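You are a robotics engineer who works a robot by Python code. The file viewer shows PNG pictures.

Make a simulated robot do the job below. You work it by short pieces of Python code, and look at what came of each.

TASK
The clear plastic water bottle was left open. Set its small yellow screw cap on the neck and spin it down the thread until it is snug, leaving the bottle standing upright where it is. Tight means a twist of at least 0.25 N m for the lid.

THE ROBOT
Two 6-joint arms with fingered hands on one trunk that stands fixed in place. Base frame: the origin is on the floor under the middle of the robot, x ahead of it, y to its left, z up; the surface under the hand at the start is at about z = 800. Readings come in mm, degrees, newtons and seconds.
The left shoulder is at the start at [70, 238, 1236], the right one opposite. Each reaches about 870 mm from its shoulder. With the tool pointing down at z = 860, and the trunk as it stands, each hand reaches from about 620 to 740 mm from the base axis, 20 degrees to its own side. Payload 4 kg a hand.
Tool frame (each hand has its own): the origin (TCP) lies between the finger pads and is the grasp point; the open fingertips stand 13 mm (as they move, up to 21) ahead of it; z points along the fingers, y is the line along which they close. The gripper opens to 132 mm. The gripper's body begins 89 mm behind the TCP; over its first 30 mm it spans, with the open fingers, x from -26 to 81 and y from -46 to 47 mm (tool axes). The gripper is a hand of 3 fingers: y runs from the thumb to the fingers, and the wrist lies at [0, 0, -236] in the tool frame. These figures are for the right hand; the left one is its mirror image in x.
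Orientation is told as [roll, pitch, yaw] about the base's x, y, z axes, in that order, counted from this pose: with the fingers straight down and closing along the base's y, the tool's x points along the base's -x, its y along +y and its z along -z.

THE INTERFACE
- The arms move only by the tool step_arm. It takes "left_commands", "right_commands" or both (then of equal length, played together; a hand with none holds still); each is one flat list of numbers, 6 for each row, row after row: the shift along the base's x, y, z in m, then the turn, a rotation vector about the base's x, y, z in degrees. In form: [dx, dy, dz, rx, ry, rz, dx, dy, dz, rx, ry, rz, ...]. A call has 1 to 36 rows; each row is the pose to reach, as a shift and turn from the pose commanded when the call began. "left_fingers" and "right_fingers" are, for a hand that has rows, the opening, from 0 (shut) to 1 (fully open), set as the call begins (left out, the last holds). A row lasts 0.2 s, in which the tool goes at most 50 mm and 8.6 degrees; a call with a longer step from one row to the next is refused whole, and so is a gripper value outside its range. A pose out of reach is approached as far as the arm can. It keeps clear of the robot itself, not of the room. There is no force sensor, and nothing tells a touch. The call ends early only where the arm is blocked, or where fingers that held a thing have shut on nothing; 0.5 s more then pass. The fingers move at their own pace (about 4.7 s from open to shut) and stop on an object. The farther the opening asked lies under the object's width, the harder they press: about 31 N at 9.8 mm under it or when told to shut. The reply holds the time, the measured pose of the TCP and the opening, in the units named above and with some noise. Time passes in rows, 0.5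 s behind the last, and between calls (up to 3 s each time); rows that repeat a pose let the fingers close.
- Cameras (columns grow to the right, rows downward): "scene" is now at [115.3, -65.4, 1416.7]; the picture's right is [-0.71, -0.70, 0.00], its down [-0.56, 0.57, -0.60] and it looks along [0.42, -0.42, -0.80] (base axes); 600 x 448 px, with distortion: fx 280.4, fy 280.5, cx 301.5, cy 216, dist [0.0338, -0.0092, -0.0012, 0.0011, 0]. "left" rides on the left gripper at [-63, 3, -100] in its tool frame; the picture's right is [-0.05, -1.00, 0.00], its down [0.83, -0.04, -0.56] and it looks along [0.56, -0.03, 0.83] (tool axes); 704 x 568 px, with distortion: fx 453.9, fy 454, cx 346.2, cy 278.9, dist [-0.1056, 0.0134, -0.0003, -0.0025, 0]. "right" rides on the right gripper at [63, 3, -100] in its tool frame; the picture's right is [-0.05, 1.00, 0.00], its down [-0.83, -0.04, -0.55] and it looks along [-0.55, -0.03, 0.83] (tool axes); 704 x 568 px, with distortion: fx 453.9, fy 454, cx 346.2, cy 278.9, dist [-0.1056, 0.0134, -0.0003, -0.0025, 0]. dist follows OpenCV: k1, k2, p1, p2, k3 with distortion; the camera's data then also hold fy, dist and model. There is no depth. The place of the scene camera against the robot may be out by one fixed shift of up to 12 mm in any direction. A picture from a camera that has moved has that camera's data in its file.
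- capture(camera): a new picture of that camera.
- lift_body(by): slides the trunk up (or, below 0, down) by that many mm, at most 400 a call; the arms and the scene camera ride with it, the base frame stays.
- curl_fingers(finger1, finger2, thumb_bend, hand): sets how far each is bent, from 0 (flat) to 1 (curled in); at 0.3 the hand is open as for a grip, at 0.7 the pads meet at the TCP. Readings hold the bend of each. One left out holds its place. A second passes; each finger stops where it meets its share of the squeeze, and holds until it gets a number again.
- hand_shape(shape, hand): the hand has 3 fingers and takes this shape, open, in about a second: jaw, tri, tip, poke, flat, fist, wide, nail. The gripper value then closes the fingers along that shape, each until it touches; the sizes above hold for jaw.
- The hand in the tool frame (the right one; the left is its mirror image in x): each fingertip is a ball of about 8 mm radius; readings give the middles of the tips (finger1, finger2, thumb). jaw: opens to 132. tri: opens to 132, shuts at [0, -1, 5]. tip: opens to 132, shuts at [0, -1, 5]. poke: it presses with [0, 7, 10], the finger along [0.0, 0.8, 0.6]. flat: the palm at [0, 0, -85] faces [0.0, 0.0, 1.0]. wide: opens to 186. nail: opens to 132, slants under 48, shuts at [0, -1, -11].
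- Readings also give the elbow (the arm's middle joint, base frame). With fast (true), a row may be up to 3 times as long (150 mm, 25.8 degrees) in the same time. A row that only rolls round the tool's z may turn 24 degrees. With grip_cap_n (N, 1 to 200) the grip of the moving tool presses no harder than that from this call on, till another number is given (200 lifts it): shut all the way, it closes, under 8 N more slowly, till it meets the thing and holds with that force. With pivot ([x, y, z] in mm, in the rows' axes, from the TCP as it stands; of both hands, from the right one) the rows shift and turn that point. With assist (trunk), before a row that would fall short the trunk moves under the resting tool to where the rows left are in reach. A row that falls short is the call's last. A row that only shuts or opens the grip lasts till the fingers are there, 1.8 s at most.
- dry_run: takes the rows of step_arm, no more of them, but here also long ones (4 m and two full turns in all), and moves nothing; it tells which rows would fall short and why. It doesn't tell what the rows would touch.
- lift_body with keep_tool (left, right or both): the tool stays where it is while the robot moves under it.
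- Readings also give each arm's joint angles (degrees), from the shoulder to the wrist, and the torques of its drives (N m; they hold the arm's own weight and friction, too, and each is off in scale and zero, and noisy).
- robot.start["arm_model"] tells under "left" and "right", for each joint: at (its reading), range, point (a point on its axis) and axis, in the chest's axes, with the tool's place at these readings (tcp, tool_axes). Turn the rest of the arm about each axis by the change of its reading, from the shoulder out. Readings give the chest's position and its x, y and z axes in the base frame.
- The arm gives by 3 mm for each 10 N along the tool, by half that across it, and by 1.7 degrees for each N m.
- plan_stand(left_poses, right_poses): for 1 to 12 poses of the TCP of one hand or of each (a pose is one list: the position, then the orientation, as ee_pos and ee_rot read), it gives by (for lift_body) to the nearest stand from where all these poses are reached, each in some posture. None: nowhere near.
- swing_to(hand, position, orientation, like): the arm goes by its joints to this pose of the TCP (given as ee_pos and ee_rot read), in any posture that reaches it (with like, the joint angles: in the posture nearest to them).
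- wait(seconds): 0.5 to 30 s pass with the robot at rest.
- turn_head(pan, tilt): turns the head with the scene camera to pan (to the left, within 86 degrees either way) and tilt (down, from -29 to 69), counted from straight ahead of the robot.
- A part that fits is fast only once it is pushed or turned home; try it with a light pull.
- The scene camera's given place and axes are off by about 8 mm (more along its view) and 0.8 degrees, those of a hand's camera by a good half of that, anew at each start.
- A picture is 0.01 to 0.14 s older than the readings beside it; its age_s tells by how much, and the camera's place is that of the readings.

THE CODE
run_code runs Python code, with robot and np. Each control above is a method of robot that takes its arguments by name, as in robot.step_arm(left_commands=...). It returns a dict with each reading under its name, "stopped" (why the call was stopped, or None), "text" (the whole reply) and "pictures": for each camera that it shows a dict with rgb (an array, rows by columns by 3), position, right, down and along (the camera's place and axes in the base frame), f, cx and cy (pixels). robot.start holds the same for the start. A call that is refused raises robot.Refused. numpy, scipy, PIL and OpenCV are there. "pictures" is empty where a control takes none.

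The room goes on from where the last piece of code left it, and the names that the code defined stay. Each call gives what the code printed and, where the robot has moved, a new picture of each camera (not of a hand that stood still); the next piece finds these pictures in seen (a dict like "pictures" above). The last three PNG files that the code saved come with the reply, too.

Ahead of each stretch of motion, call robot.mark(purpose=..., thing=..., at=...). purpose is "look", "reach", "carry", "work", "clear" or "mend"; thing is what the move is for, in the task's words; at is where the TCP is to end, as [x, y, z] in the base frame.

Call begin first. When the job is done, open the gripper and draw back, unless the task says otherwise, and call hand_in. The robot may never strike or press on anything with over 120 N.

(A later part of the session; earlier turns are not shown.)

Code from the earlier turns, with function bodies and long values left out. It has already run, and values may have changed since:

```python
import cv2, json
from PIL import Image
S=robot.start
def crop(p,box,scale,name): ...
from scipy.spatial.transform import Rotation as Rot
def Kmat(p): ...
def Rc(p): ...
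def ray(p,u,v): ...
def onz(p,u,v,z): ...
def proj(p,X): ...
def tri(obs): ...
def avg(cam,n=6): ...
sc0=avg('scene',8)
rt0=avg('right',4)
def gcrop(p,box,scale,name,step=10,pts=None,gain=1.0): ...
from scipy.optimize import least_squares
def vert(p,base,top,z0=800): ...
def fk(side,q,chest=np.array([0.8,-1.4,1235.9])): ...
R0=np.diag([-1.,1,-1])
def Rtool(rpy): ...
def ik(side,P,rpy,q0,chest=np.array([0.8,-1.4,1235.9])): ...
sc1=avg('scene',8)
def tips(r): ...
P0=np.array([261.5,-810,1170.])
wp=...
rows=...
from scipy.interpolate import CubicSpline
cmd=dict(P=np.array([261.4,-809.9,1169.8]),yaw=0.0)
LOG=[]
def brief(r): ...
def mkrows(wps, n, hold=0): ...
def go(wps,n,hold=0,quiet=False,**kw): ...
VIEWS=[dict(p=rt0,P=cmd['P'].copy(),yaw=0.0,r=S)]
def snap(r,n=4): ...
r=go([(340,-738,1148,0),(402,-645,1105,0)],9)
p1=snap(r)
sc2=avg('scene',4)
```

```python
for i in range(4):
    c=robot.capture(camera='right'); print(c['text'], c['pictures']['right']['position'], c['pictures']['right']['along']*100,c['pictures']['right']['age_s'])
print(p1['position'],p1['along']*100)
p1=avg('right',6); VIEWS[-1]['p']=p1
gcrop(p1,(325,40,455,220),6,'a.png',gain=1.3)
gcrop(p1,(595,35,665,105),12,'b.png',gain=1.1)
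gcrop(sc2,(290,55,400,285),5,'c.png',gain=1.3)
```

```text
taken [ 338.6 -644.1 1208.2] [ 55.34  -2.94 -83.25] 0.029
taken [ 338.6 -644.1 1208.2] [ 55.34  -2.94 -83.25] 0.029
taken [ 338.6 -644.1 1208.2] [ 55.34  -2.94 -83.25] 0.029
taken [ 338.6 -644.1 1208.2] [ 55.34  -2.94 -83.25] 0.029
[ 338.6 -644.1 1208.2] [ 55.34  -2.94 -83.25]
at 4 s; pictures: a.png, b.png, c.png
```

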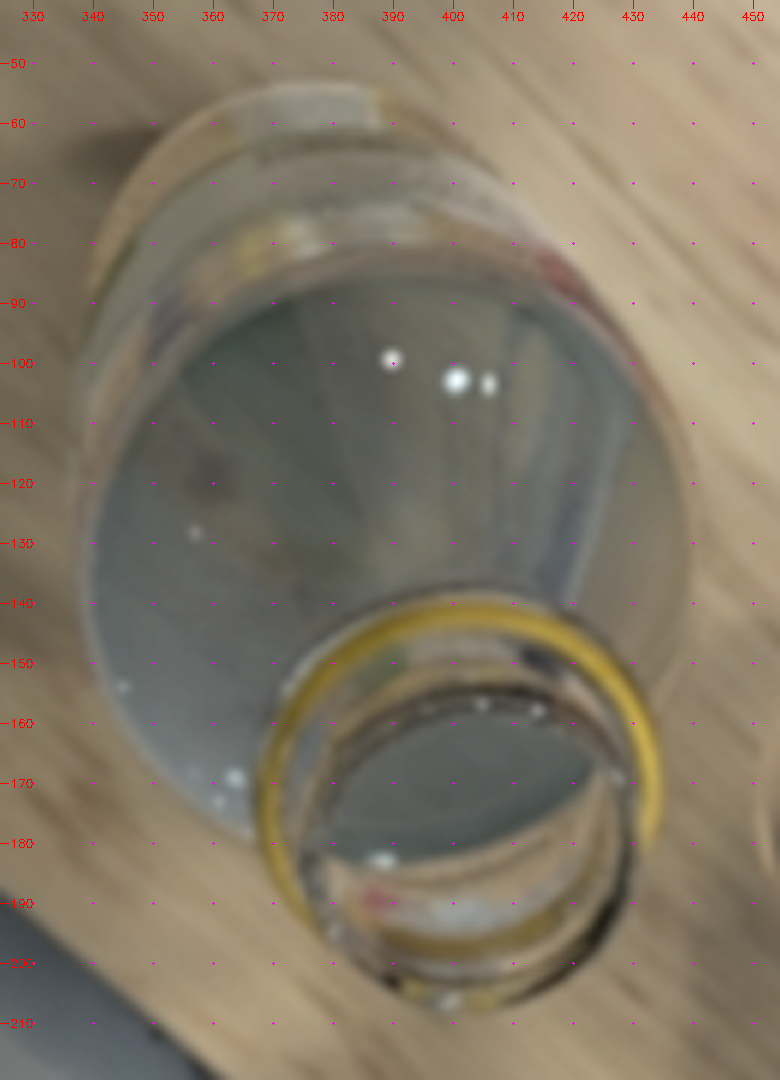

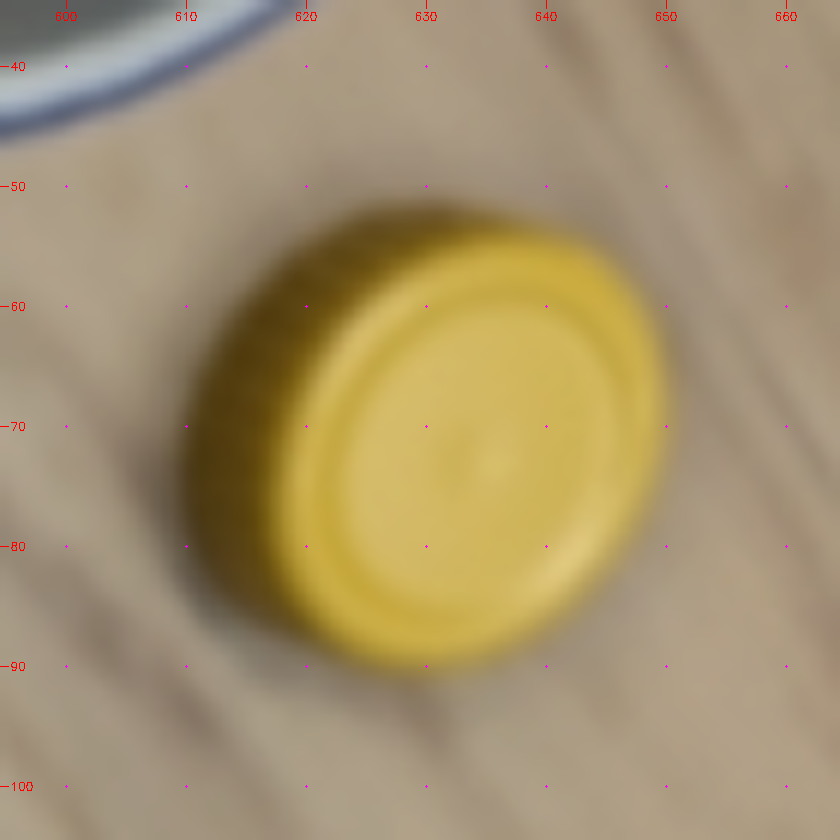

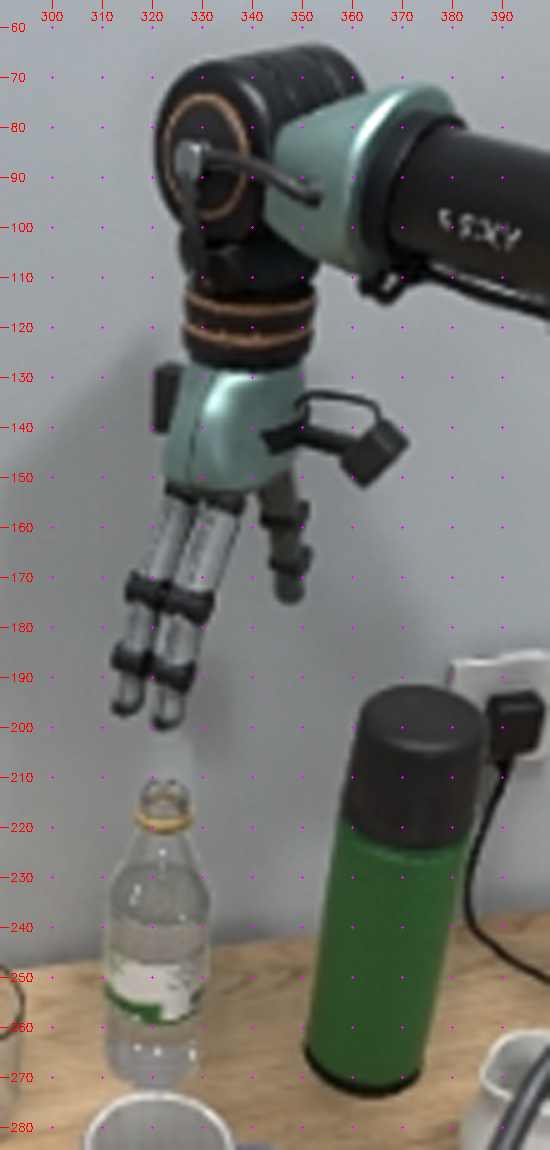

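```python
print({c:p['position'] for c,p in r['pictures'].items()})
print('cap',vert(p1,(626.5,69.8),(634,72.5)),onz(p1,634,72.5,812))
print('cap tri',tri([(p1,634,72.5),(sc0,314.3,217.1)]),tri([(p1,634,72.5),(sc1,280.6,315.3)]))
print('neck',tri([(p1,402.5,180.8),(sc0,372.6,118)]),tri([(p1,402.5,180.8),(sc1,322.1,213.3)]))
print('ring',tri([(p1,401,171),(rt0,588,313)]))
print('gl2',tri([(p1,518,206),(sc0,321.5,160.6)]),tri([(p1,518,206),(sc1,281,255.5)]))
for uv in [(100,5),(350,213),(600,425)]: X=onz(p1,*uv,800);print(X,X[0]-X[1])
def ortho(p,z=800,x0=150,x1=650,y0=-900,y1=-250,s=2):
    xs=np.arange(x1,x0,-1/s); ys=np.arange(y1,y0,-1/s)
    X,Y=np.meshgrid(xs,ys,indexing='ij'); P=np.c_[X.ravel(),Y.ravel(),np.full(X.size,z)]
    c=(P-p['position'])@Rc(p).T; n=c[:,:2]/c[:,2:]; r2=(n**2).sum(1); k1,k2,pa,pb,_=p['dist']
    f=1+k1*r2+k2*r2**2
    u=p['f']*(n[:,0]*f+2*pa*n[:,0]*n[:,1]+pb*(r2+2*n[:,0]**2))+p['cx']; v=p['fy']*(n[:,1]*f+pa*(r2+2*n[:,1]**2)+2*pb*n[:,0]*n[:,1])+p['cy']
    bad=(c[:,2]<1)|(r2>3); u[bad]=-10
    return cv2.remap(p['rgb'],u.reshape(X.shape).astype(np.float32),v.reshape(X.shape).astype(np.float32),cv2.INTER_CUBIC)
Image.fromarray(np.vstack([ortho(rt0,s=1.2),ortho(p1,s=1.2)])).save('a.png')
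```

```text
{}
cap (array([ 403.63, -402.33,  812.56]), array([-0.03,  0.08,  0.03, -0.08])) [ 403.79 -402.    812.  ]
cap tri (array([ 402.77, -404.58,  815.95]), [array([-0.1, -0.5]), array([-0.1, -0.1])]) (array([ 401.48, -411.01,  826.83]), [array([0. , 0.2]), array([0., 0.])])
neck (array([ 419.56, -621.7 , 1002.33]), [array([-0.4, -1.7]), array([-0.3, -0.2])]) (array([ 417.22, -622.41, 1012.28]), [array([0.4, 1.5]), array([0.2, 0.1])])
ring (array([ 421.23, -623.57,  994.89]), [array([-4.3,  5.9]), array([ 3. , -3.4])])
gl2 (array([ 487.84, -518.8 ,  888.28]), [array([-0.4, -2.5]), array([-0.5, -0.5])]) (array([ 484.59, -522.62,  899.67]), [array([0., 0.]), array([0., 0.])])
[ 333.5  -843.62  800.  ] 1177.1247159612008
[ 532.13 -650.74  800.  ] 1182.8630235782555
[ 885.6  -299.56  800.  ] 1185.161716782691
at 4 s; pictures: a.png
```

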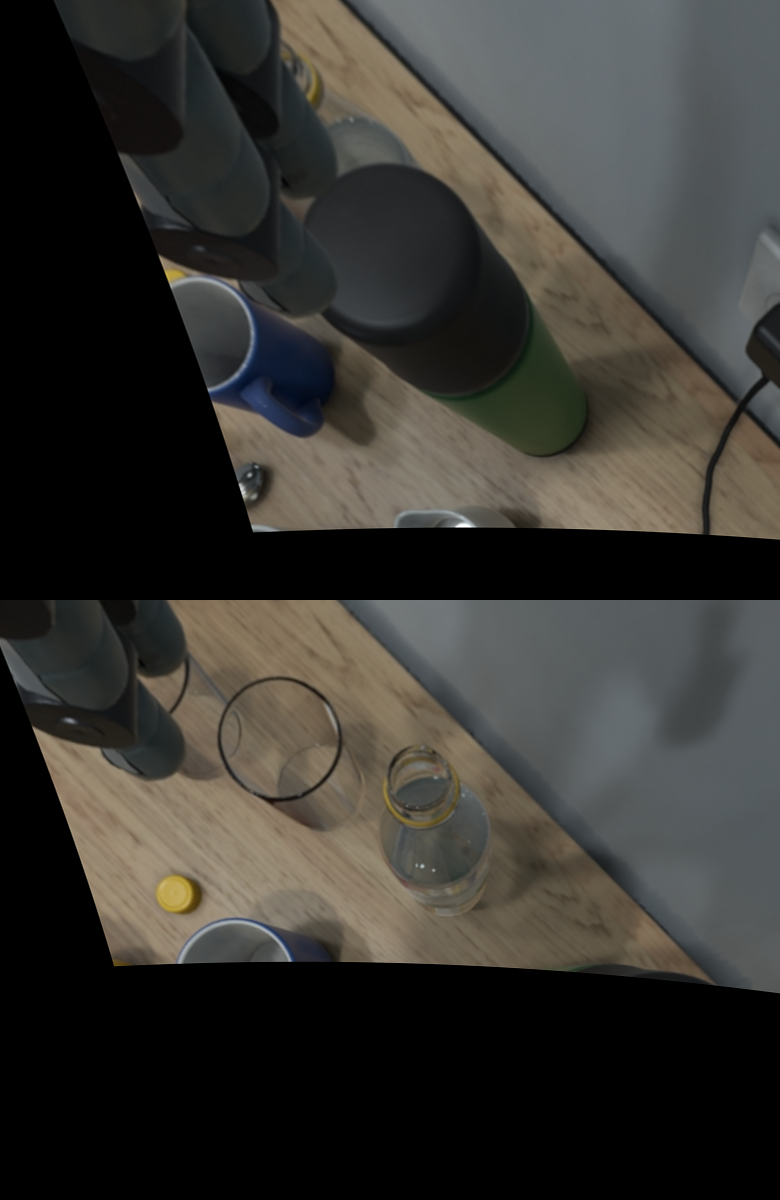

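```python
robot.mark(purpose="reach",thing="yellow screw cap",at=[403,-404,818])
r=go([(423,-565,1068,0)],5)
p2=snap(r,6)
r=go([(420,-465,985,0),(403,-404,905,0)],10,right_fingers=0.42)
p3=snap(r,6); sc3=avg('scene',4)
print(p2['position'],p3['position'])
Image.fromarray(p2['rgb']).save('a.png')
```

```text
t 5.4 stopped None cmd [ 423. -565. 1068.] 0.0
   right_ee_pos [423.1, -566.1, 1070.0]
   right_ee_rot [0.0, 0.1, 0.0]
   right_opening 132.1
   right_bend [0.3, 0.3, 0.3]
   right_fingertips [[11.9, 73.9, 4.7], [-11.3, 73.8, 5.9], [-0.6, -74.6, 4.1]]
   right_joint angles [-3.3, 105.5, 0.0, 92.0, -74.7, 86.2, 92.0]
   right_joint torques [9.02, 12.08, -1.23, -1.49, 0.29, -0.2, 0.03]
   chest position [2.3, -0.4, 1234.6]
t 8.5 stopped None cmd [ 403. -404.  905.] 0.0
   right_ee_pos [402.6, -405.4, 907.3]
   right_ee_rot [0.1, 0.1, 0.0]
   right_opening 55.2
   right_bend [0.54, 0.54, 0.53]
   right_fingertips [[12.1, 34.9, 5.2], [-11.3, 35.5, 5.1], [-0.5, -36.6, 3.9]]
   right_joint angles [-34.8, 124.3, 0.0, 117.4, -77.8, 43.9, 123.2]
   right_joint torques [10.45, 6.41, -1.35, -1.99, 0.27, -0.29, 0.01]
   chest position [2.3, -0.3, 1234.6]
[ 360.5 -562.1 1170.1] [ 338.9 -400.7 1008.4]
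at 8 s; pictures: scene, right, a.png
```

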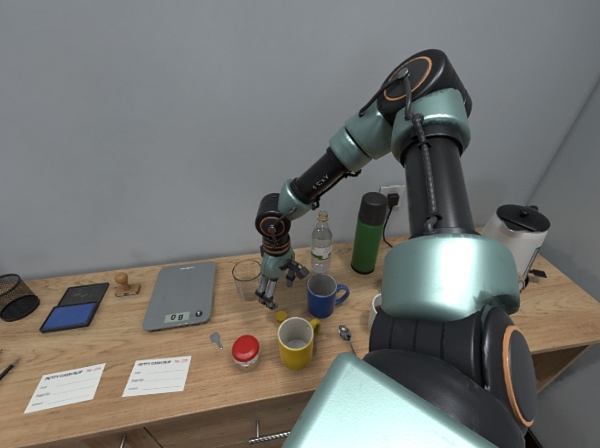

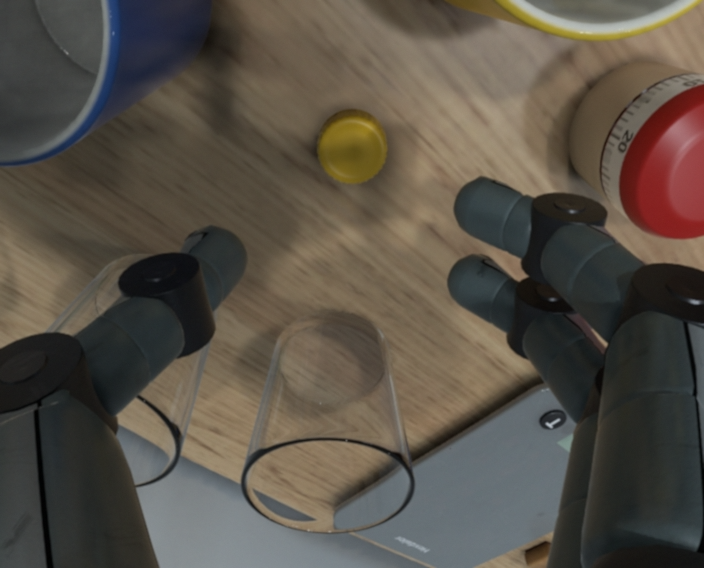

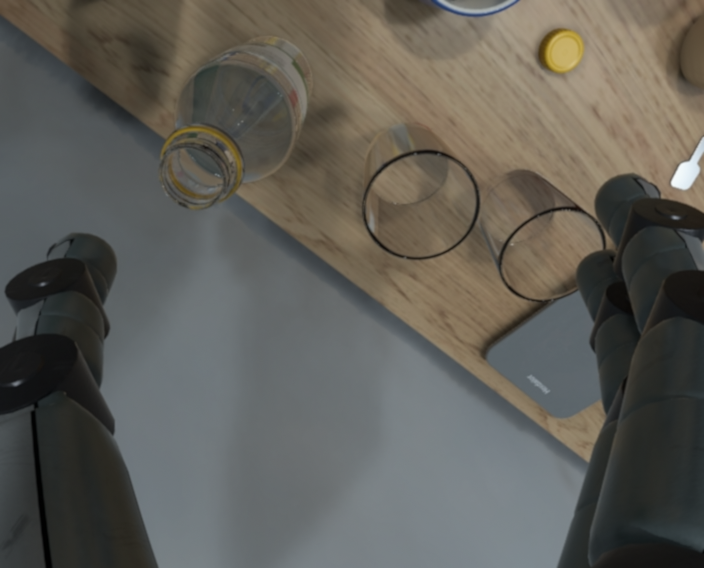

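```python
def camtool(dx=np.zeros(6)):
    # nominal camera in tool frame, with correction
    Rn=np.array([[-0.0529,0.9986,0.],[-0.831,-0.044,-0.5545],[-0.5537,-0.0293,0.8322]]);U,_,V=np.linalg.svd(Rn);Rn=U@V
    return np.array([63.3,3.4,-100.3])+dx[:3], Rn@Rot.from_rotvec(np.radians(dx[3:])).as_matrix().T
for v in VIEWS:
    R=Rtool(v['r']['right_ee_rot']); print((v['p']['position']-v['r']['right_ee_pos'])@R, (Rc(v['p'])@R).ravel()*100)
def toolcam(dx=np.zeros(6)):
    t,R=camtool(dx); p=dict(p3); p.update(position=t,right=R[0],down=R[1],along=R[2]); return p
def sphere_outline(p,C,rad,n=60):
    d=C-p['position'];L=np.linalg.norm(d);d=d/L;a=np.cross(d,[1,0,0.1]);a/=np.linalg.norm(a);b=np.cross(d,a)
    th=np.linspace(0,2*np.pi,n,endpoint=False); rr=rad*np.sqrt(1-rad**2/L**2)
    return proj(p,C-d*rad**2/L+rr*(np.outer(np.cos(th),a)+np.outer(np.sin(th),b)))
pt=toolcam()
pts=np.vstack([sphere_outline(pt,np.array(t),8) for t in VIEWS[3]['r']['right_fingertips']])
gcrop(p3,(430,160,560,330),6,'a.png',pts=pts,gain=1.6)
gcrop(p3,(160,205,270,320),7,'b.png',pts=pts,gain=1.6)
gcrop(p3,(305,100,400,195),9,'c.png',gain=1.5)
```

```text
[  63.6     3.78 -100.79] [ -5.29  99.86   0.13 -83.09  -4.33 -55.48 -55.4   -3.04  83.2 ]
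[  63.78    3.98 -102.48] [ -5.12  99.87   0.29 -83.04  -4.1  -55.57 -55.48  -3.08  83.14]
[ 62.77   4.   -99.99] [ -5.23  99.86  -0.03 -83.16  -4.37 -55.37 -55.29  -2.88  83.27]
[  63.88    4.88 -100.98] [ -5.1   99.87   0.16 -83.05  -4.15 -55.55 -55.47  -2.96  83.15]
at 8 s; pictures: a.png, b.png, c.png
```

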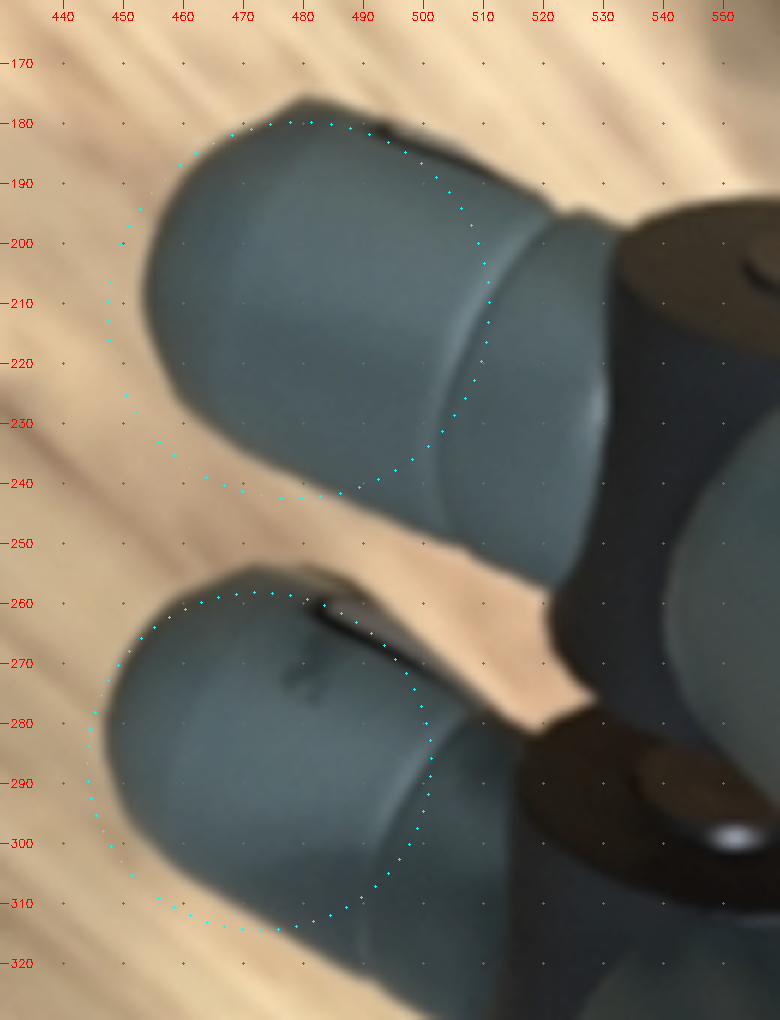

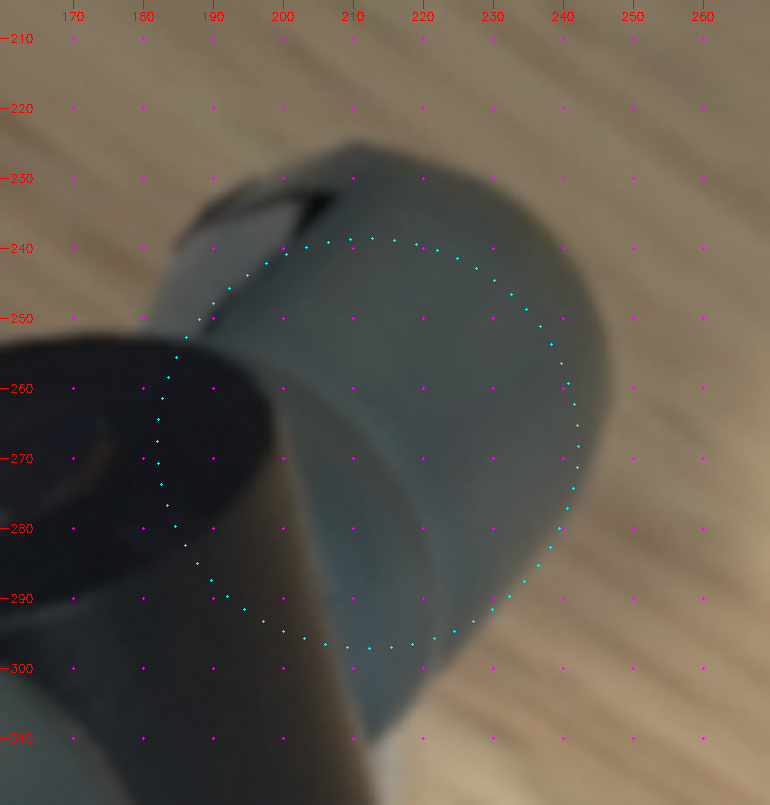

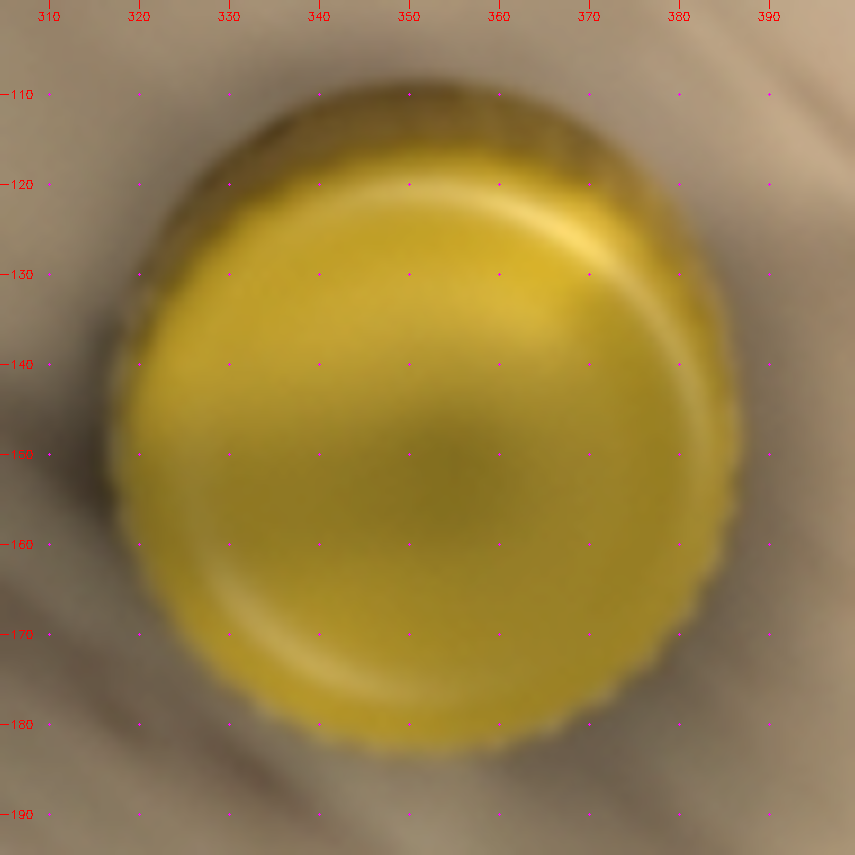

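```python
TN=np.array([63.,3.,-100.])
def camtool(dx=np.zeros(6)):
    Rn=np.array([[-0.0523,0.9986,0.],[-0.831,-0.0435,-0.5545],[-0.5537,-0.029,0.8322]]);U,_,V=np.linalg.svd(Rn);Rn=U@V
    return TN+dx[:3], Rn@Rot.from_rotvec(np.radians(dx[3:])).as_matrix().T
def toolpose(p):
    t,Rn=camtool(); R=Rc(p).T@Rn; return p['position']-R@t,R
def corr(p,dx,dv=np.zeros(6)):
    P,R=toolpose(p); P=P+dv[:3]; R=Rot.from_rotvec(np.radians(dv[3:])).as_matrix()@R
    t,Rn=camtool(dx); C=Rn@R.T; q=dict(p); q.update(position=P+R@t,right=C[0],down=C[1],along=C[2]); return q
for v in VIEWS:
    P,R=toolpose(v['p']); print(P,v['P'],Rot.from_matrix(R@R0).as_euler('xyz',degrees=True))
BX=dict(x0=230,x1=700,y0=-860,y1=-230,s=1.5)
def woodmask(im):
    h=cv2.cvtColor(im,cv2.COLOR_RGB2HSV); m=((h[...,0]>8)&(h[...,0]<22)&(h[...,1]>45)&(h[...,1]<140)&(h[...,2]>50)).astype(np.uint8)
    return cv2.morphologyEx(m,cv2.MORPH_CLOSE,np.ones((3,3)))
CYL=[(420,-622,34,1005),(486,-518,43,892),(524,-418,43,892),(403,-404,18,814),(398,-277,33,860)]
def objmask(p):
    m=np.full(p['rgb'].shape,255,np.uint8); th=np.linspace(0,6.28,40)
    for x,y,rr,h in CYL:
        X=np.vstack([np.c_[x+rr*np.cos(th),y+rr*np.sin(th),np.full(40,z)] for z in np.linspace(800,h,6)])
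        c=(X-p['position'])@Rc(p).T; ok=(c[:,2]>10)&(((c[:,:2]/c[:,2:])**2).sum(1)<3)
        if ok.sum()>3: cv2.fillConvexPoly(m,cv2.convexHull(proj(p,X[ok]).astype(np.int32)),(0,0,0))
    return m
def prep(p,z):
    o=ortho(p,z,**BX); q=dict(p);q['rgb']=objmask(p); m=woodmask(o)*(ortho(q,z,**BX)[...,0]>250)
    g=np.log(cv2.cvtColor(o,cv2.COLOR_RGB2GRAY).astype(np.float32)+5); g=cv2.GaussianBlur(g,(0,0),1.2)-cv2.GaussianBlur(g,(0,0),5)
    return g,m.astype(np.uint8)
def match(pa,pb,z=800,w=20,sr=10,thr=.75):
    ga,ma=prep(pa,z);gb,mb=prep(pb,z); m=cv2.erode(ma*mb,np.ones((2*w+7,2*w+7))); out=[];s=BX['s']
    for i in range(w+sr,ga.shape[0]-w-sr,16):
        for j in range(w+sr,ga.shape[1]-w-sr,16):
            if not m[i,j]: continue
            c=cv2.matchTemplate(gb[i-w-sr:i+w+sr+1,j-w-sr:j+w+sr+1],ga[i-w:i+w+1,j-w:j+w+1],cv2.TM_CCOEFF_NORMED)
            cu=cv2.resize(c,None,fx=9,fy=9,interpolation=cv2.INTER_LANCZOS4); _,mx,_,(b,a)=cv2.minMaxLoc(cu); a=(a-4)/9-sr;b=(b-4)/9-sr
            if mx<thr or max(abs(a),abs(b))>sr-1: continue
            A=np.array([BX['x1']-i/s,BX['y1']-j/s,z]);B=A-[a/s,b/s,0]
            out.append((proj(pa,A)[0],proj(pb,B)[0],mx,B-A))
    return out
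M={}
for a in range(4):
    for b in range(a+1,4):
        M[a,b]=match(VIEWS[a]['p'],VIEWS[b]['p'])
        if M[a,b]: D=np.array([m[3] for m in M[a,b]]); print(a,b,len(D),np.median(D,0),D.std(0))
```

```text
[ 261.23 -809.69 1170.42] [ 261.4 -809.9 1169.8] [ 0.03 -0.02 -0.03]
[ 401.56 -647.15 1108.17] [ 402. -645. 1105.] [-0.07  0.03  0.06]
[ 423.23 -565.07 1069.93] [ 423. -565. 1068.] [ 0.02  0.15 -0.  ]
[ 401.84 -403.61  908.36] [ 403. -404.  905.] [0.01 0.04 0.08]
0 1 22 [-0.81  0.07  0.  ] [0.19 0.11 0.  ]
0 2 10 [-0.63  1.33  0.  ] [0.3  0.16 0.  ]
1 2 142 [0.   0.22 0.  ] [0.39 0.38 0.  ]
1 3 32 [-1.89  0.74  0.  ] [0.86 0.93 0.  ]
2 3 43 [-2.    0.52  0.  ] [0.76 0.81 0.  ]
at 8 s; pictures: none, as the robot has not moved
```

```python
def rays(p,uv):
    n=cv2.undistortPointsIter(np.array(uv,float).reshape(-1,1,2),Kmat(p),np.array(p['dist'],float),None,None,(3,50,1e-10))[:,0]
    d=np.c_[n,np.ones(len(n))]@Rc(p); return d/np.linalg.norm(d,axis=1)[:,None]
def onzs(p,uv,z):
    d=rays(p,uv);o=p['position']; return o+d*((z-o[2])/d[:,2])[:,None]
FT=[([12.1,34.9,5.2],(484,209.5)),([-11.3,35.5,5.1],(475.3,282.5)),([-0.5,-36.6,3.9],(215,260))]
def BA(M,sp=.5,sr=.06,sf=3.0):
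    nv=len(VIEWS)
    def f(x):
        dx=x[:6];z=x[6];dv=x[7:].reshape(nv,6); ps=[corr(v['p'],dx,d) for v,d in zip(VIEWS,dv)]; res=[dx[:3]/3,dx[3:]/.4,(dv[:,:3]/sp).ravel(),(dv[:,3:]/sr).ravel()]
        for (a,b),m in M.items():
            if not m: continue
            A=onzs(ps[a],[k[0] for k in m],z);B=onzs(ps[b],[k[1] for k in m],z); e=((A-B)[:,:2]/.3).ravel(); res.append(np.sign(e)*np.sqrt(2*(np.sqrt(1+e*e)-1)+1e-14))
        pt=toolcam(dx)
        for X,uv in FT: res.append((proj(pt,X)[0]-uv)/sf)
        return np.concatenate(res)
    x0=np.zeros(7+6*nv);x0[6]=800
    s=least_squares(lambda y:f(y-10),x0+10,diff_step=1e-5); s.x-=10; C=np.linalg.inv(s.jac.T@s.jac)
    print('dx',s.x[:6],'z',s.x[6],'sd',np.sqrt(np.diag(C))[:7],'rms',np.sqrt(np.mean(s.fun**2))); print(s.x[7:].reshape(nv,6)); print('ft',s.fun[-2*len(FT):]*sf)
    return s.x[:6],s.x[6],[corr(v['p'],s.x[:6],d) for v,d in zip(VIEWS,s.x[7:].reshape(nv,6))]
DX,ZT,PC=BA(M)
print(tri([(PC[1],634,72.5),(PC[3],352.3,150)]))
gcrop(p2,(150,110,260,220),8,'a.png',gain=1.5)
gcrop(p2,(530,20,595,85),10,'b.png',gain=1.1)
```

```text
dx [-1.12 -1.13 -1.32 -0.11  0.25 -0.22] z 801.2088939760575 sd [0.85 0.51 1.3  0.08 0.1  0.12 1.44] rms 0.8382508602480297
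[[ 0.15  0.06  0.12  0.01 -0.02  0.02]
 [ 0.25  0.21 -0.66  0.05  0.03  0.  ]
 [-0.73  0.02  0.88 -0.04  0.01 -0.01]
 [ 0.33 -0.29 -0.28 -0.   -0.   -0.01]]
ft [-1.37 -2.49  0.29 -0.09  0.91  2.94]
(array([ 402.1 , -401.91,  813.28]), [array([-0. , -0.2]), array([0.1, 0.4])])
at 8 s; pictures: a.png, b.png
```

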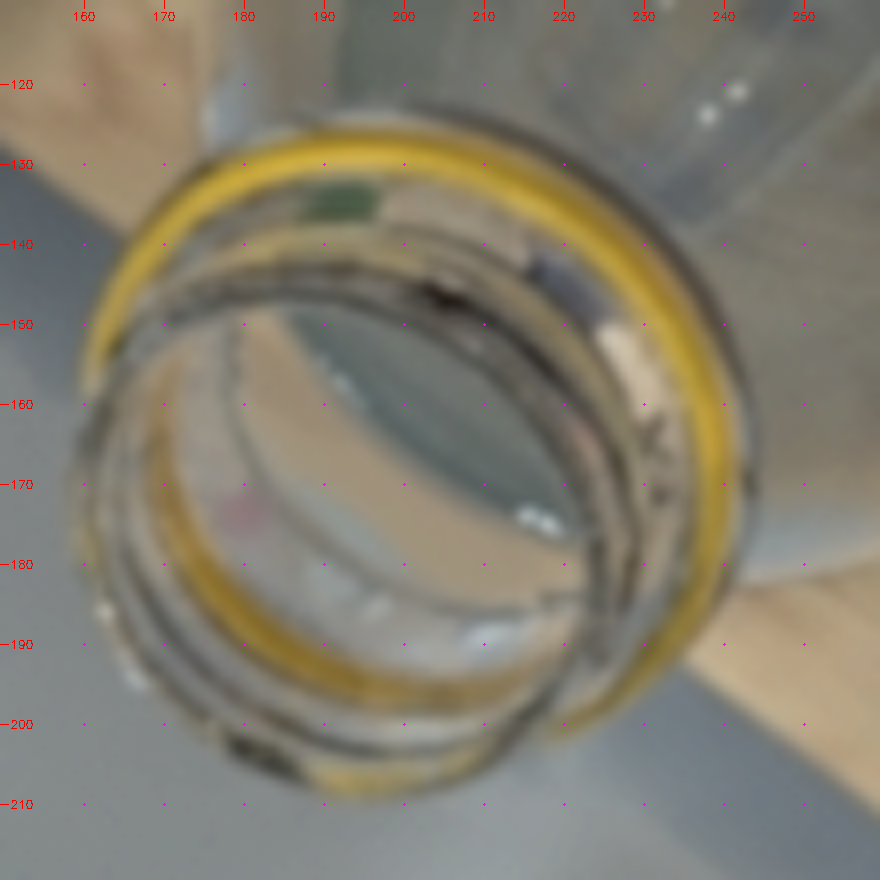

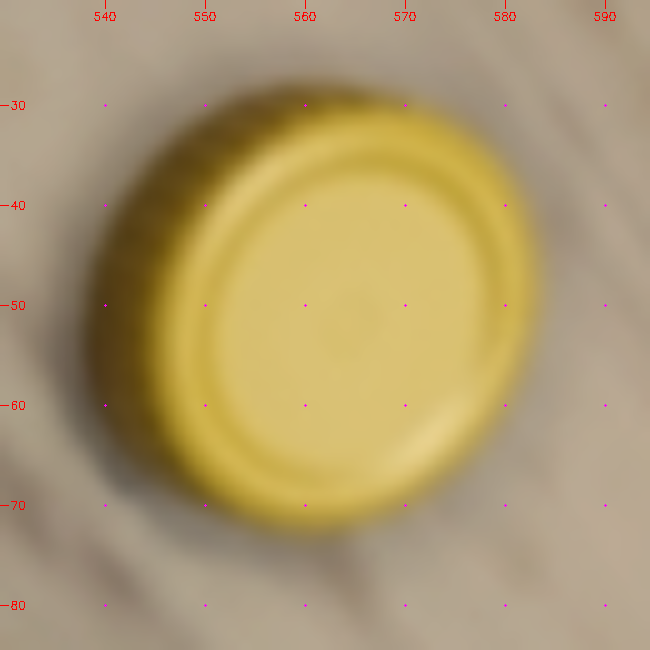

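```python
def circ(c,r,n=72):
    th=np.linspace(0,2*np.pi,n,endpoint=False); return np.c_[c[0]+r*np.cos(th),c[1]+r*np.sin(th),np.full(n,c[2])]
def fitcirc(obs,x0,fixz=None):
    def f(x):
        z=x[2] if fixz is None else fixz
        return np.concatenate([np.linalg.norm(onzs(p,uv,z)[:,:2]-x[:2],axis=1)-x[3] for p,uv in obs])
    s=least_squares(f,x0); return s.x,np.sqrt(np.mean(s.fun**2))
rim1=[(374.3,181),(379,166),(390,156.5),(405,153),(418,156.7),(428,168),(430.5,181),(428,193),(418,204),(402,208.5),(390,205.5),(379,196)]
rim2=[(158,175),(160,160),(170,147),(188,142),(205,144.5),(219,155),(227,170),(227.5,187),(219,200),(208,207.5),(195,209.3),(180,205.5),(166,195),(160,185)]
ring1=[(367.5,175),(372,157),(385,144),(402,139.5),(420,144.5),(431,156),(434.8,170),(433.5,180),(370.5,187),(375,194)]
ring2=[(159.7,157),(164,144),(176,131),(195,125.7),(215,129.5),(231,141),(240,158),(241,175),(235,190),(222,201.5)]
xr,e=fitcirc([(PC[1],rim1),(PC[2],rim2)],[419,-622,1003,13]);print('rim',xr,e)
xg,e=fitcirc([(PC[1],ring1),(PC[2],ring2)],[419,-622,992,15]);print('ring',xg,e)
# cap: bottom arcs and top arcs
cb1=[(630,51),(622,53.5),(615,60),(610.5,68),(609.3,76),(611,83)]
cb2=[(561,27.3),(552,29.3),(544,35.5),(539.5,44),(537.8,54),(539.5,62)]
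cb3=[(351,108.2),(338,110.7),(326,119),(319,131),(365,111),(377,119),(384,131)]
ct1=[(650.3,68),(648,78),(641,87),(630,91),(622,89),(647,57.5)]
ct2=[(583.7,48),(581,60),(573,69.5),(561,73),(551,70.5),(580,36)]
ct3=[(317,153),(321,166),(333,178.5),(352,183.7),(370,179),(382,167),(386.7,150)]
print('cap bottom',fitcirc([(PC[1],cb1),(PC[2],cb2),(PC[3],cb3)],[402,-402,801,15]),fitcirc([(PC[1],cb1),(PC[2],cb2),(PC[3],cb3)],[402,-402,801,15],ZT))
print('cap top',fitcirc([(PC[1],ct1),(PC[2],ct2),(PC[3],ct3)],[402,-402,813,15]))
print(tri([(PC[1],634,72.5),(PC[2],564,51.5),(PC[3],352.3,150)]))
pt=np.vstack([proj(PC[2],circ(xr,xr[3])),proj(PC[2],circ(xg,xg[3]))])
gcrop(p2,(150,110,260,220),8,'a.png',gain=1.5,pts=pt)
# mug rims near the camera's way down
print(onzs(PC[3],[(500,0),(540,29),(590,40),(650,28),(698,2)],891)); print(onzs(PC[3],[(118,0),(115,70),(85,130),(40,160),(0,165)],891))
```

```text
rim [ 417.24 -622.65 1012.8    13.23] 0.2933154329809389
ring [ 416.97 -622.32 1002.38   16.06] 0.16615017896650758
cap bottom (array([ 402.51, -402.23,  802.66,   16.21]), np.float64(0.1683407619631815)) (array([ 402.47, -401.98,  801.  ,   15.91]), np.float64(0.24252730943201417))
cap top (array([ 402.48, -402.12,  812.85,   15.48]), np.float64(0.15708289311960388))
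(array([ 402.21, -401.93,  813.07]), [array([-0.2, -0.1]), array([ 0.2, -0.2]), array([0.1, 0.5])])
[[ 342.76 -366.18  891.  ]
 [ 349.09 -355.75  891.  ]
 [ 351.48 -342.66  891.  ]
 [ 348.38 -327.44  891.  ]
 [ 342.   -316.    891.  ]]
[[ 337.97 -454.88  891.  ]
 [ 353.39 -459.96  891.  ]
 [ 367.53 -472.71  891.  ]
 [ 374.56 -488.81  891.  ]
 [ 374.92 -501.71  891.  ]]
at 8 s; pictures: a.png
```

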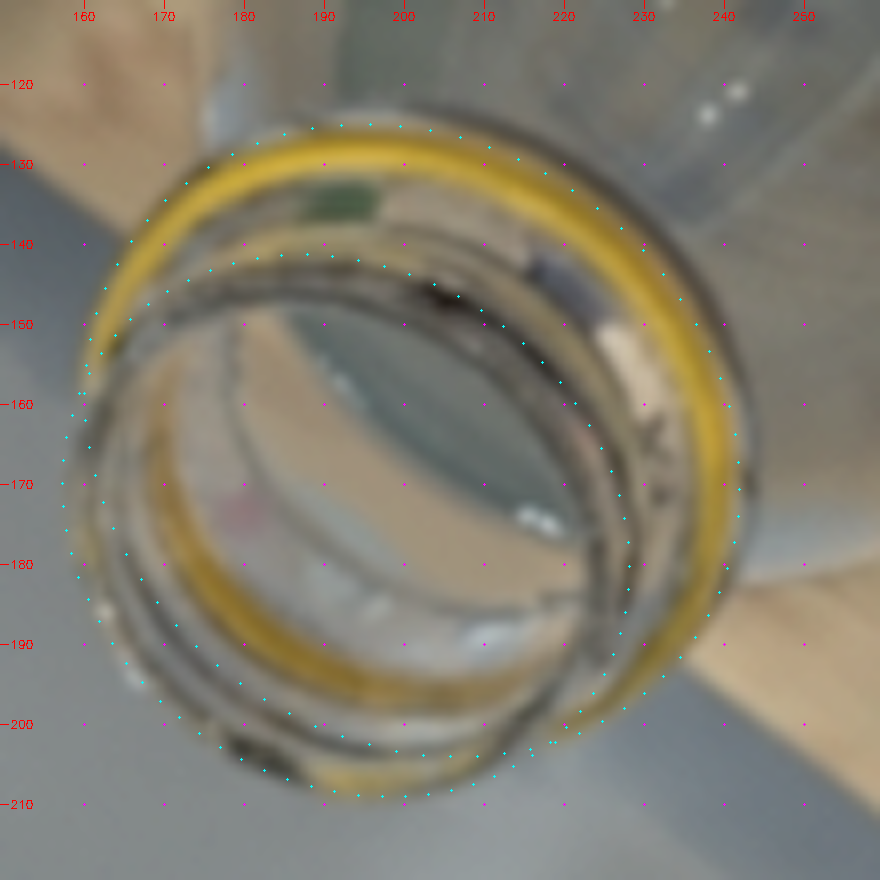

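```python
robot.mark(purpose="reach",thing="yellow screw cap",at=[403,-403,815])
r=go([(403.3,-403.5,813.5,0)],7,hold=1,right_fingers=0.33)
p4=snap(r,4); print(toolpose(p4)[0], tips(r))
pc=corr(p4,DX); pt=toolcam(DX)
pts=np.vstack([proj(pc,circ([402.4,-402.1,813],15.5)),proj(pc,circ([402.4,-402.1,801.2],15.8))]+[sphere_outline(pt,np.array(t),8) for t in r['right_fingertips']])
gcrop(p4,(180,150,540,350),3,'a.png',step=20,gain=1.5,pts=pts)
```

```text
t 10.1 stopped None cmd [ 403.3 -403.5  813.5] 0.0
   right_ee_pos [401.8, -404.0, 815.3]
   right_ee_rot [0.1, 0.1, 0.0]
   right_opening 44.0
   right_bend [0.57, 0.57, 0.57]
   right_fingertips [[12.1, 30.6, 5.0], [-12.1, 29.1, 4.8], [0.7, -31.0, 5.1]]
   right_joint angles [-56.3, 136.1, 0.0, 110.2, -77.1, 23.3, 127.3]
   right_joint torques [13.67, 3.32, -1.13, -1.06, 0.13, -0.15, 0.1]
   chest position [2.7, 0.0, 1234.6]
[ 401.4  -403.33  813.67] [[ 389.69 -373.39  810.37]
 [ 413.89 -374.89  810.53]
 [ 401.09 -434.99  810.15]]
at 10 s; pictures: scene, right, a.png
```

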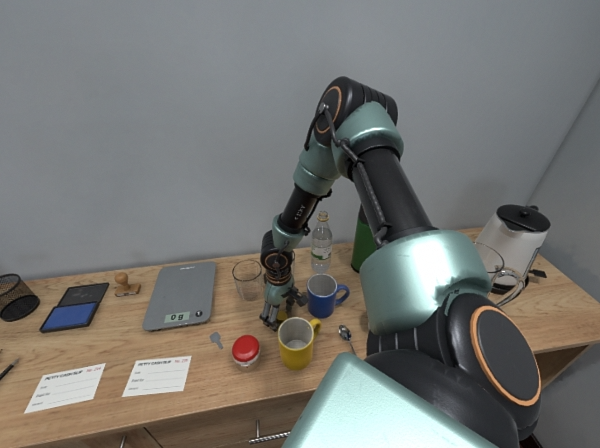

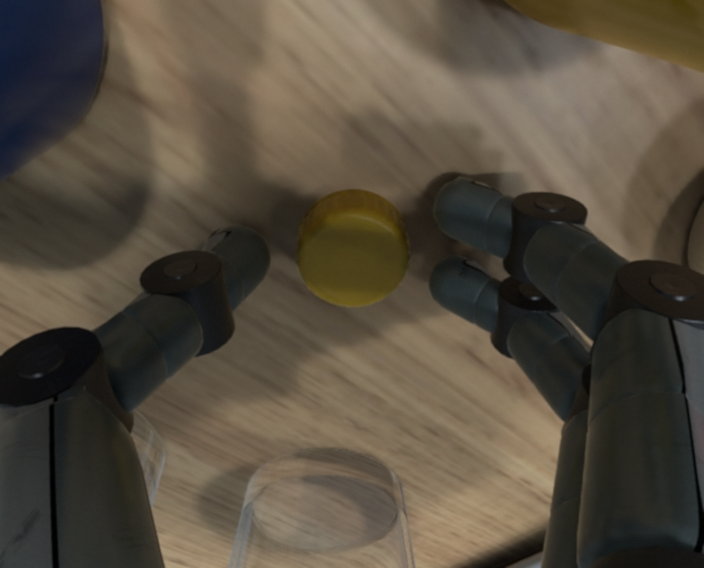

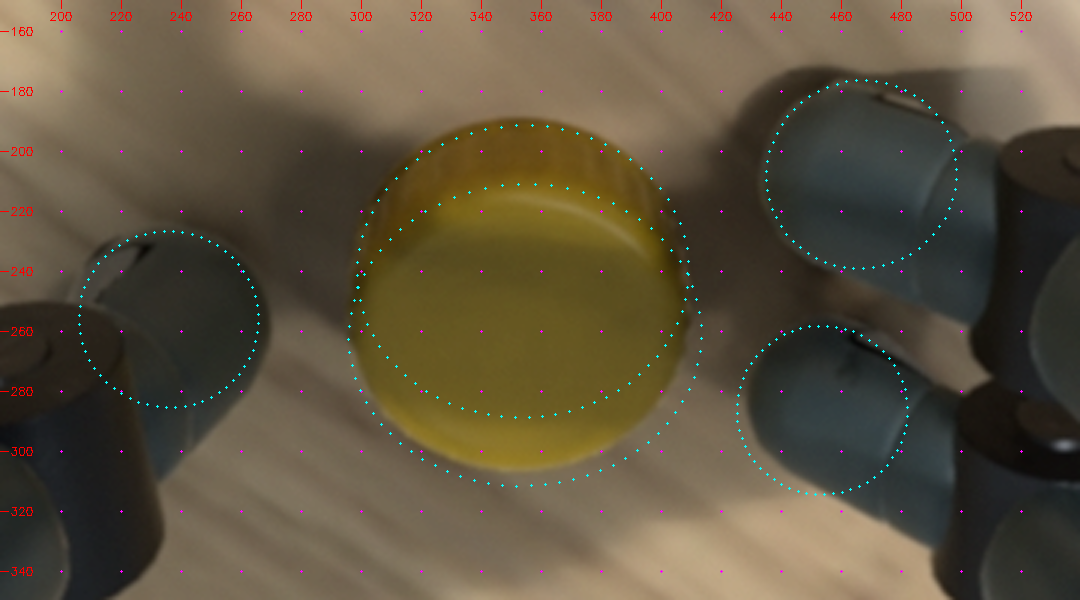

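```python
def woodmask(im):
    h=cv2.cvtColor(im,cv2.COLOR_RGB2HSV); m=((h[...,0]>7)&(h[...,0]<22)&(h[...,1]>35)&(h[...,1]<140)&(h[...,2]>40)).astype(np.uint8)
    return cv2.morphologyEx(m,cv2.MORPH_CLOSE,np.ones((3,3)))
for a in (1,2,3):
    M[a,4]=match(VIEWS[a]['p'],VIEWS[4]['p'],z=801,w=14,thr=.7)
    if M[a,4]: D=np.array([m[3] for m in M[a,4]]); print(a,len(D),np.median(D,0),D.std(0))
FT=[([12,35.3,5],(484,209)),([-12,35.3,5],(475.3,282.5)),([0,-36.2,4.3],(217,257)),([12,29.9,5],(465,208)),([-12,29.9,5],(457,283)),([0,-30.9,4.3],(239.5,257))]
DX,ZT,PC=BA(M,sp=.7)
cb4=[(353,188.7),(330,192.5),(310,206),(300,222),(375,192.5),(394,205),(404,220)]
ct4=[(296.5,258),(303,281),(322,299),(352,306),(380,300),(401,283),(409.5,257)]
print('cap bottom',fitcirc([(PC[1],cb1),(PC[2],cb2),(PC[3],cb3),(PC[4],cb4)],[402,-402,801,15]),fitcirc([(PC[3],cb3),(PC[4],cb4)],[402,-402,801,15]))
print('cap top',fitcirc([(PC[1],ct1),(PC[2],ct2),(PC[3],ct3),(PC[4],ct4)],[402,-402,813,15]),fitcirc([(PC[3],ct3),(PC[4],ct4)],[402,-402,813,15]))
t,Rn=camtool(DX); R=Rc(PC[4]).T@Rn; print('tcp',PC[4]['position']-R@t)
gcrop(p4,(400,140,560,340),5,'a.png',step=20,gain=2.5)
```

```text
1 20 [-4.67  0.93  0.  ] [1.27 1.34 0.  ]
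2 21 [-4.67  0.67  0.  ] [1.27 1.32 0.  ]
3 41 [-3.78 -1.33  0.  ] [1.49 1.36 0.  ]
dx [-0.78 -1.5  -2.47 -0.09  0.17 -0.29] z 802.3780773007323 sd [0.67 0.39 1.05 0.07 0.09 0.13 1.2 ] rms 1.1069838932245804
[[ 0.19 -0.02  0.02 -0.   -0.01  0.02]
 [ 0.17  0.33 -0.85  0.02  0.04  0.02]
 [-0.95  0.14  0.63 -0.07  0.01  0.01]
 [ 0.16 -0.54 -0.76 -0.02  0.    0.  ]
 [ 0.43  0.11  1.22  0.09 -0.03 -0.04]]
ft [ 0.35 -2.5  -0.58  0.39  2.67  1.62 -1.12 -0.8  -0.78  0.65 -0.94  0.79]
cap bottom (array([ 402.14, -402.84,  803.53,   16.08]), np.float64(0.16882540411076946)) (array([ 401.44, -402.8 ,  804.25,   15.68]), np.float64(0.06642182489366319))
cap top (array([ 402.16, -402.68,  813.84,   15.4 ]), np.float64(0.20126077386810146)) (array([ 402.55, -402.79,  813.3 ,   15.28]), np.float64(0.10777425990698784))
tcp [ 401.84 -403.22  814.89]
at 10 s; pictures: a.png
```

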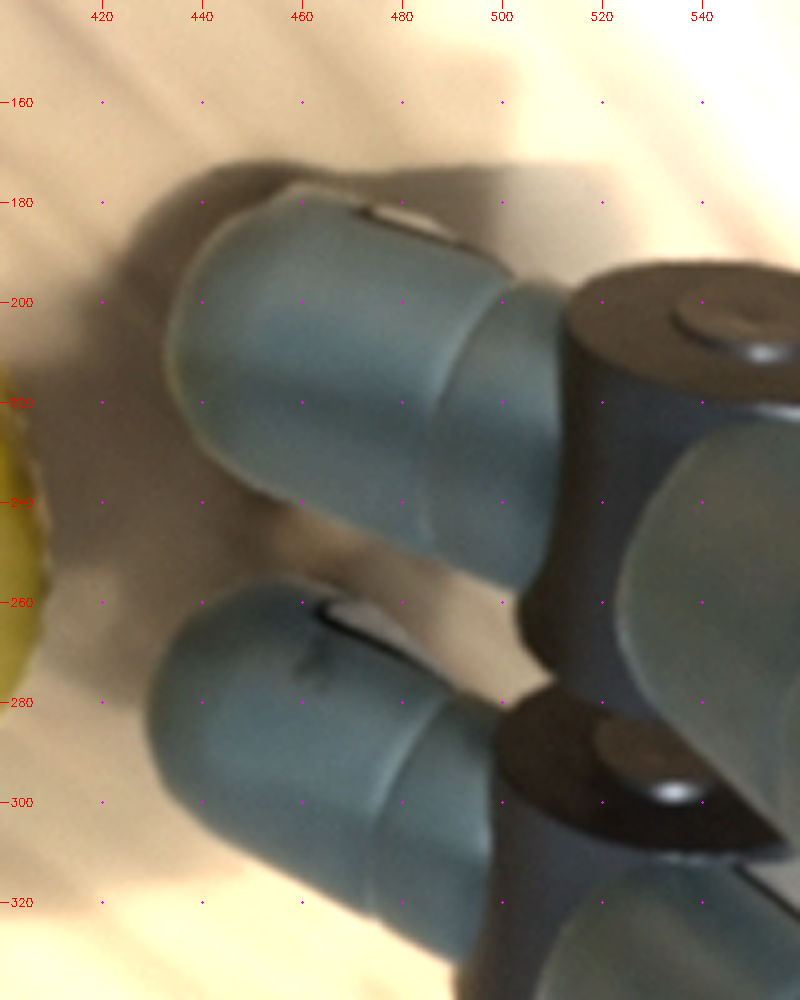

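```python
r=go([(403.6,-403.5,812.3,0)],1,hold=4,right_fingers=0.0)
p5=snap(r,4); print(toolpose(p5)[0], tips(r))
pt=toolcam(DX)
pts=np.vstack([sphere_outline(pt,np.array(t),8) for t in r['right_fingertips']])
gcrop(p5,(180,150,540,350),3,'a.png',step=20,gain=1.8,pts=pts)
```

```text
t 11.6 stopped None cmd [ 403.6 -403.5  812.3] 0.0
   right_ee_pos [403.2, -403.1, 813.3]
   right_ee_rot [0.1, 0.1, 0.1]
   right_opening 25.7
   right_bend [0.63, 0.63, 0.63]
   right_fingertips [[12.0, 20.1, 4.3], [-11.8, 19.6, 4.4], [-0.1, -18.1, 3.6]]
   right_joint angles [-56.5, 136.5, 0.0, 110.0, -76.6, 23.0, 127.0]
   right_joint torques [13.07, 2.81, -1.08, -1.96, 0.23, -0.14, -0.05]
   chest position [2.8, 0.0, 1234.6]
[ 403.55 -403.25  814.16] [[ 391.16 -383.01  809.06]
 [ 414.96 -383.47  808.91]
 [ 403.33 -421.19  809.67]]
at 12 s; pictures: scene, right, a.png
```

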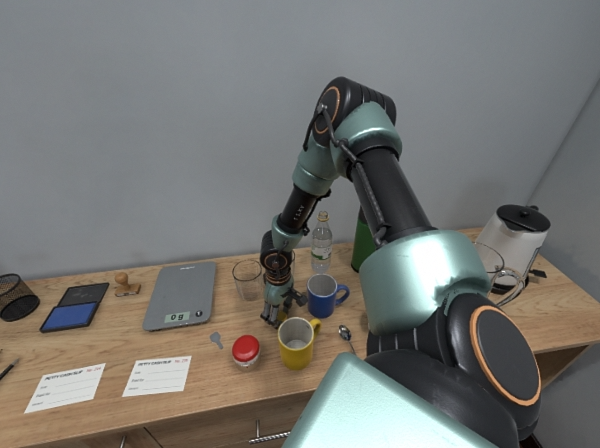

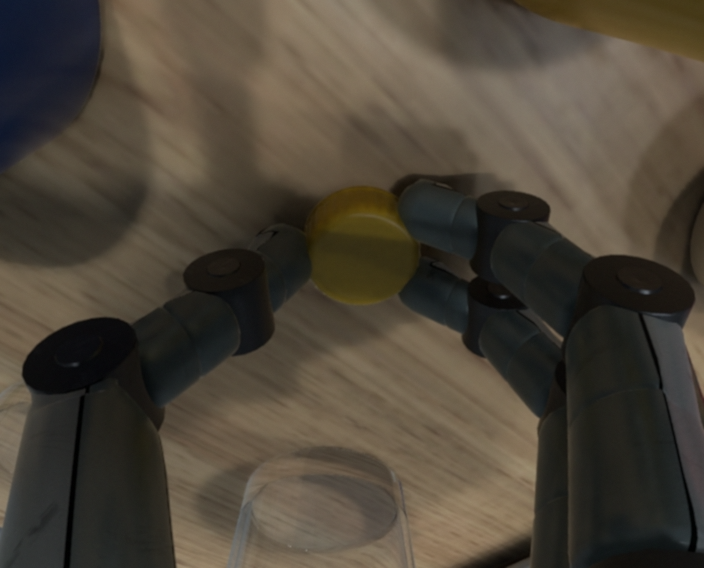

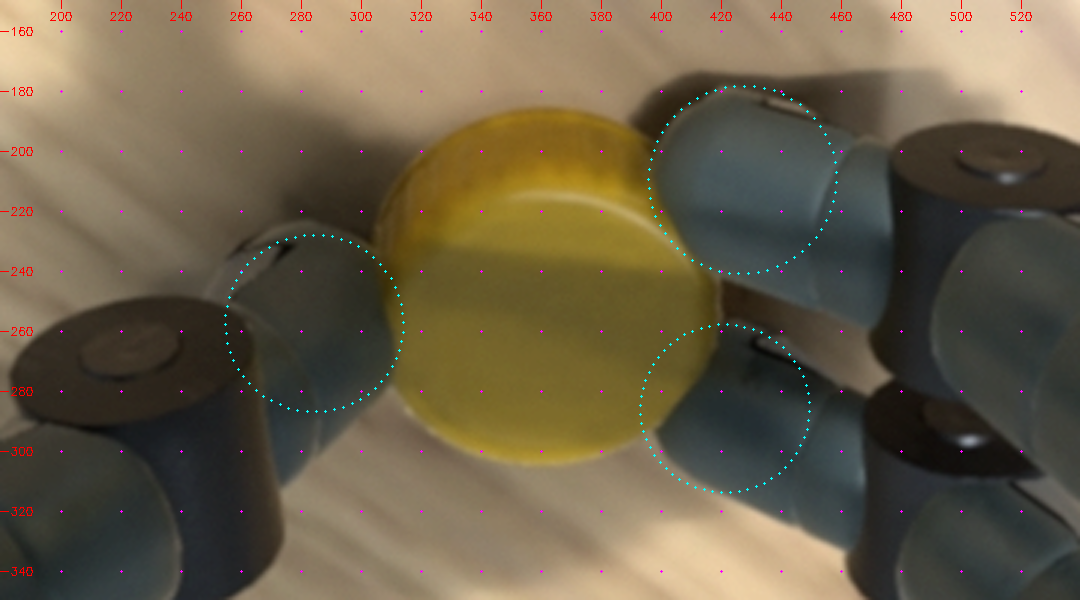

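```python
robot.mark(purpose="carry",thing="yellow screw cap",at=[417,-622,1020])
r=go([(405,-407,925,0)],7)
p6=snap(r,4); print(toolpose(p6)[0])
pts=np.vstack([sphere_outline(pt,np.array(t),8) for t in r['right_fingertips']])
gcrop(p6,(180,150,540,350),3,'a.png',step=20,gain=1.8,pts=pts)
```

```text
t 13.6 stopped None cmd [ 405. -407.  925.] 0.0
   right_ee_pos [404.2, -406.8, 925.1]
   right_ee_rot [0.1, 0.1, 0.0]
   right_opening 26.4
   right_bend [0.63, 0.63, 0.63]
   right_fingertips [[12.0, 20.1, 4.3], [-11.8, 19.6, 4.4], [-0.1, -18.1, 3.6]]
   right_joint angles [-30.8, 122.5, 0.0, 117.4, -76.5, 48.2, 121.4]
   right_joint torques [10.94, 6.49, -0.98, -1.5, 0.17, -0.17, 0.0]
   chest position [2.5, -0.1, 1234.6]
[ 403.43 -407.8   926.82]
at 14 s; pictures: scene, right, a.png
```

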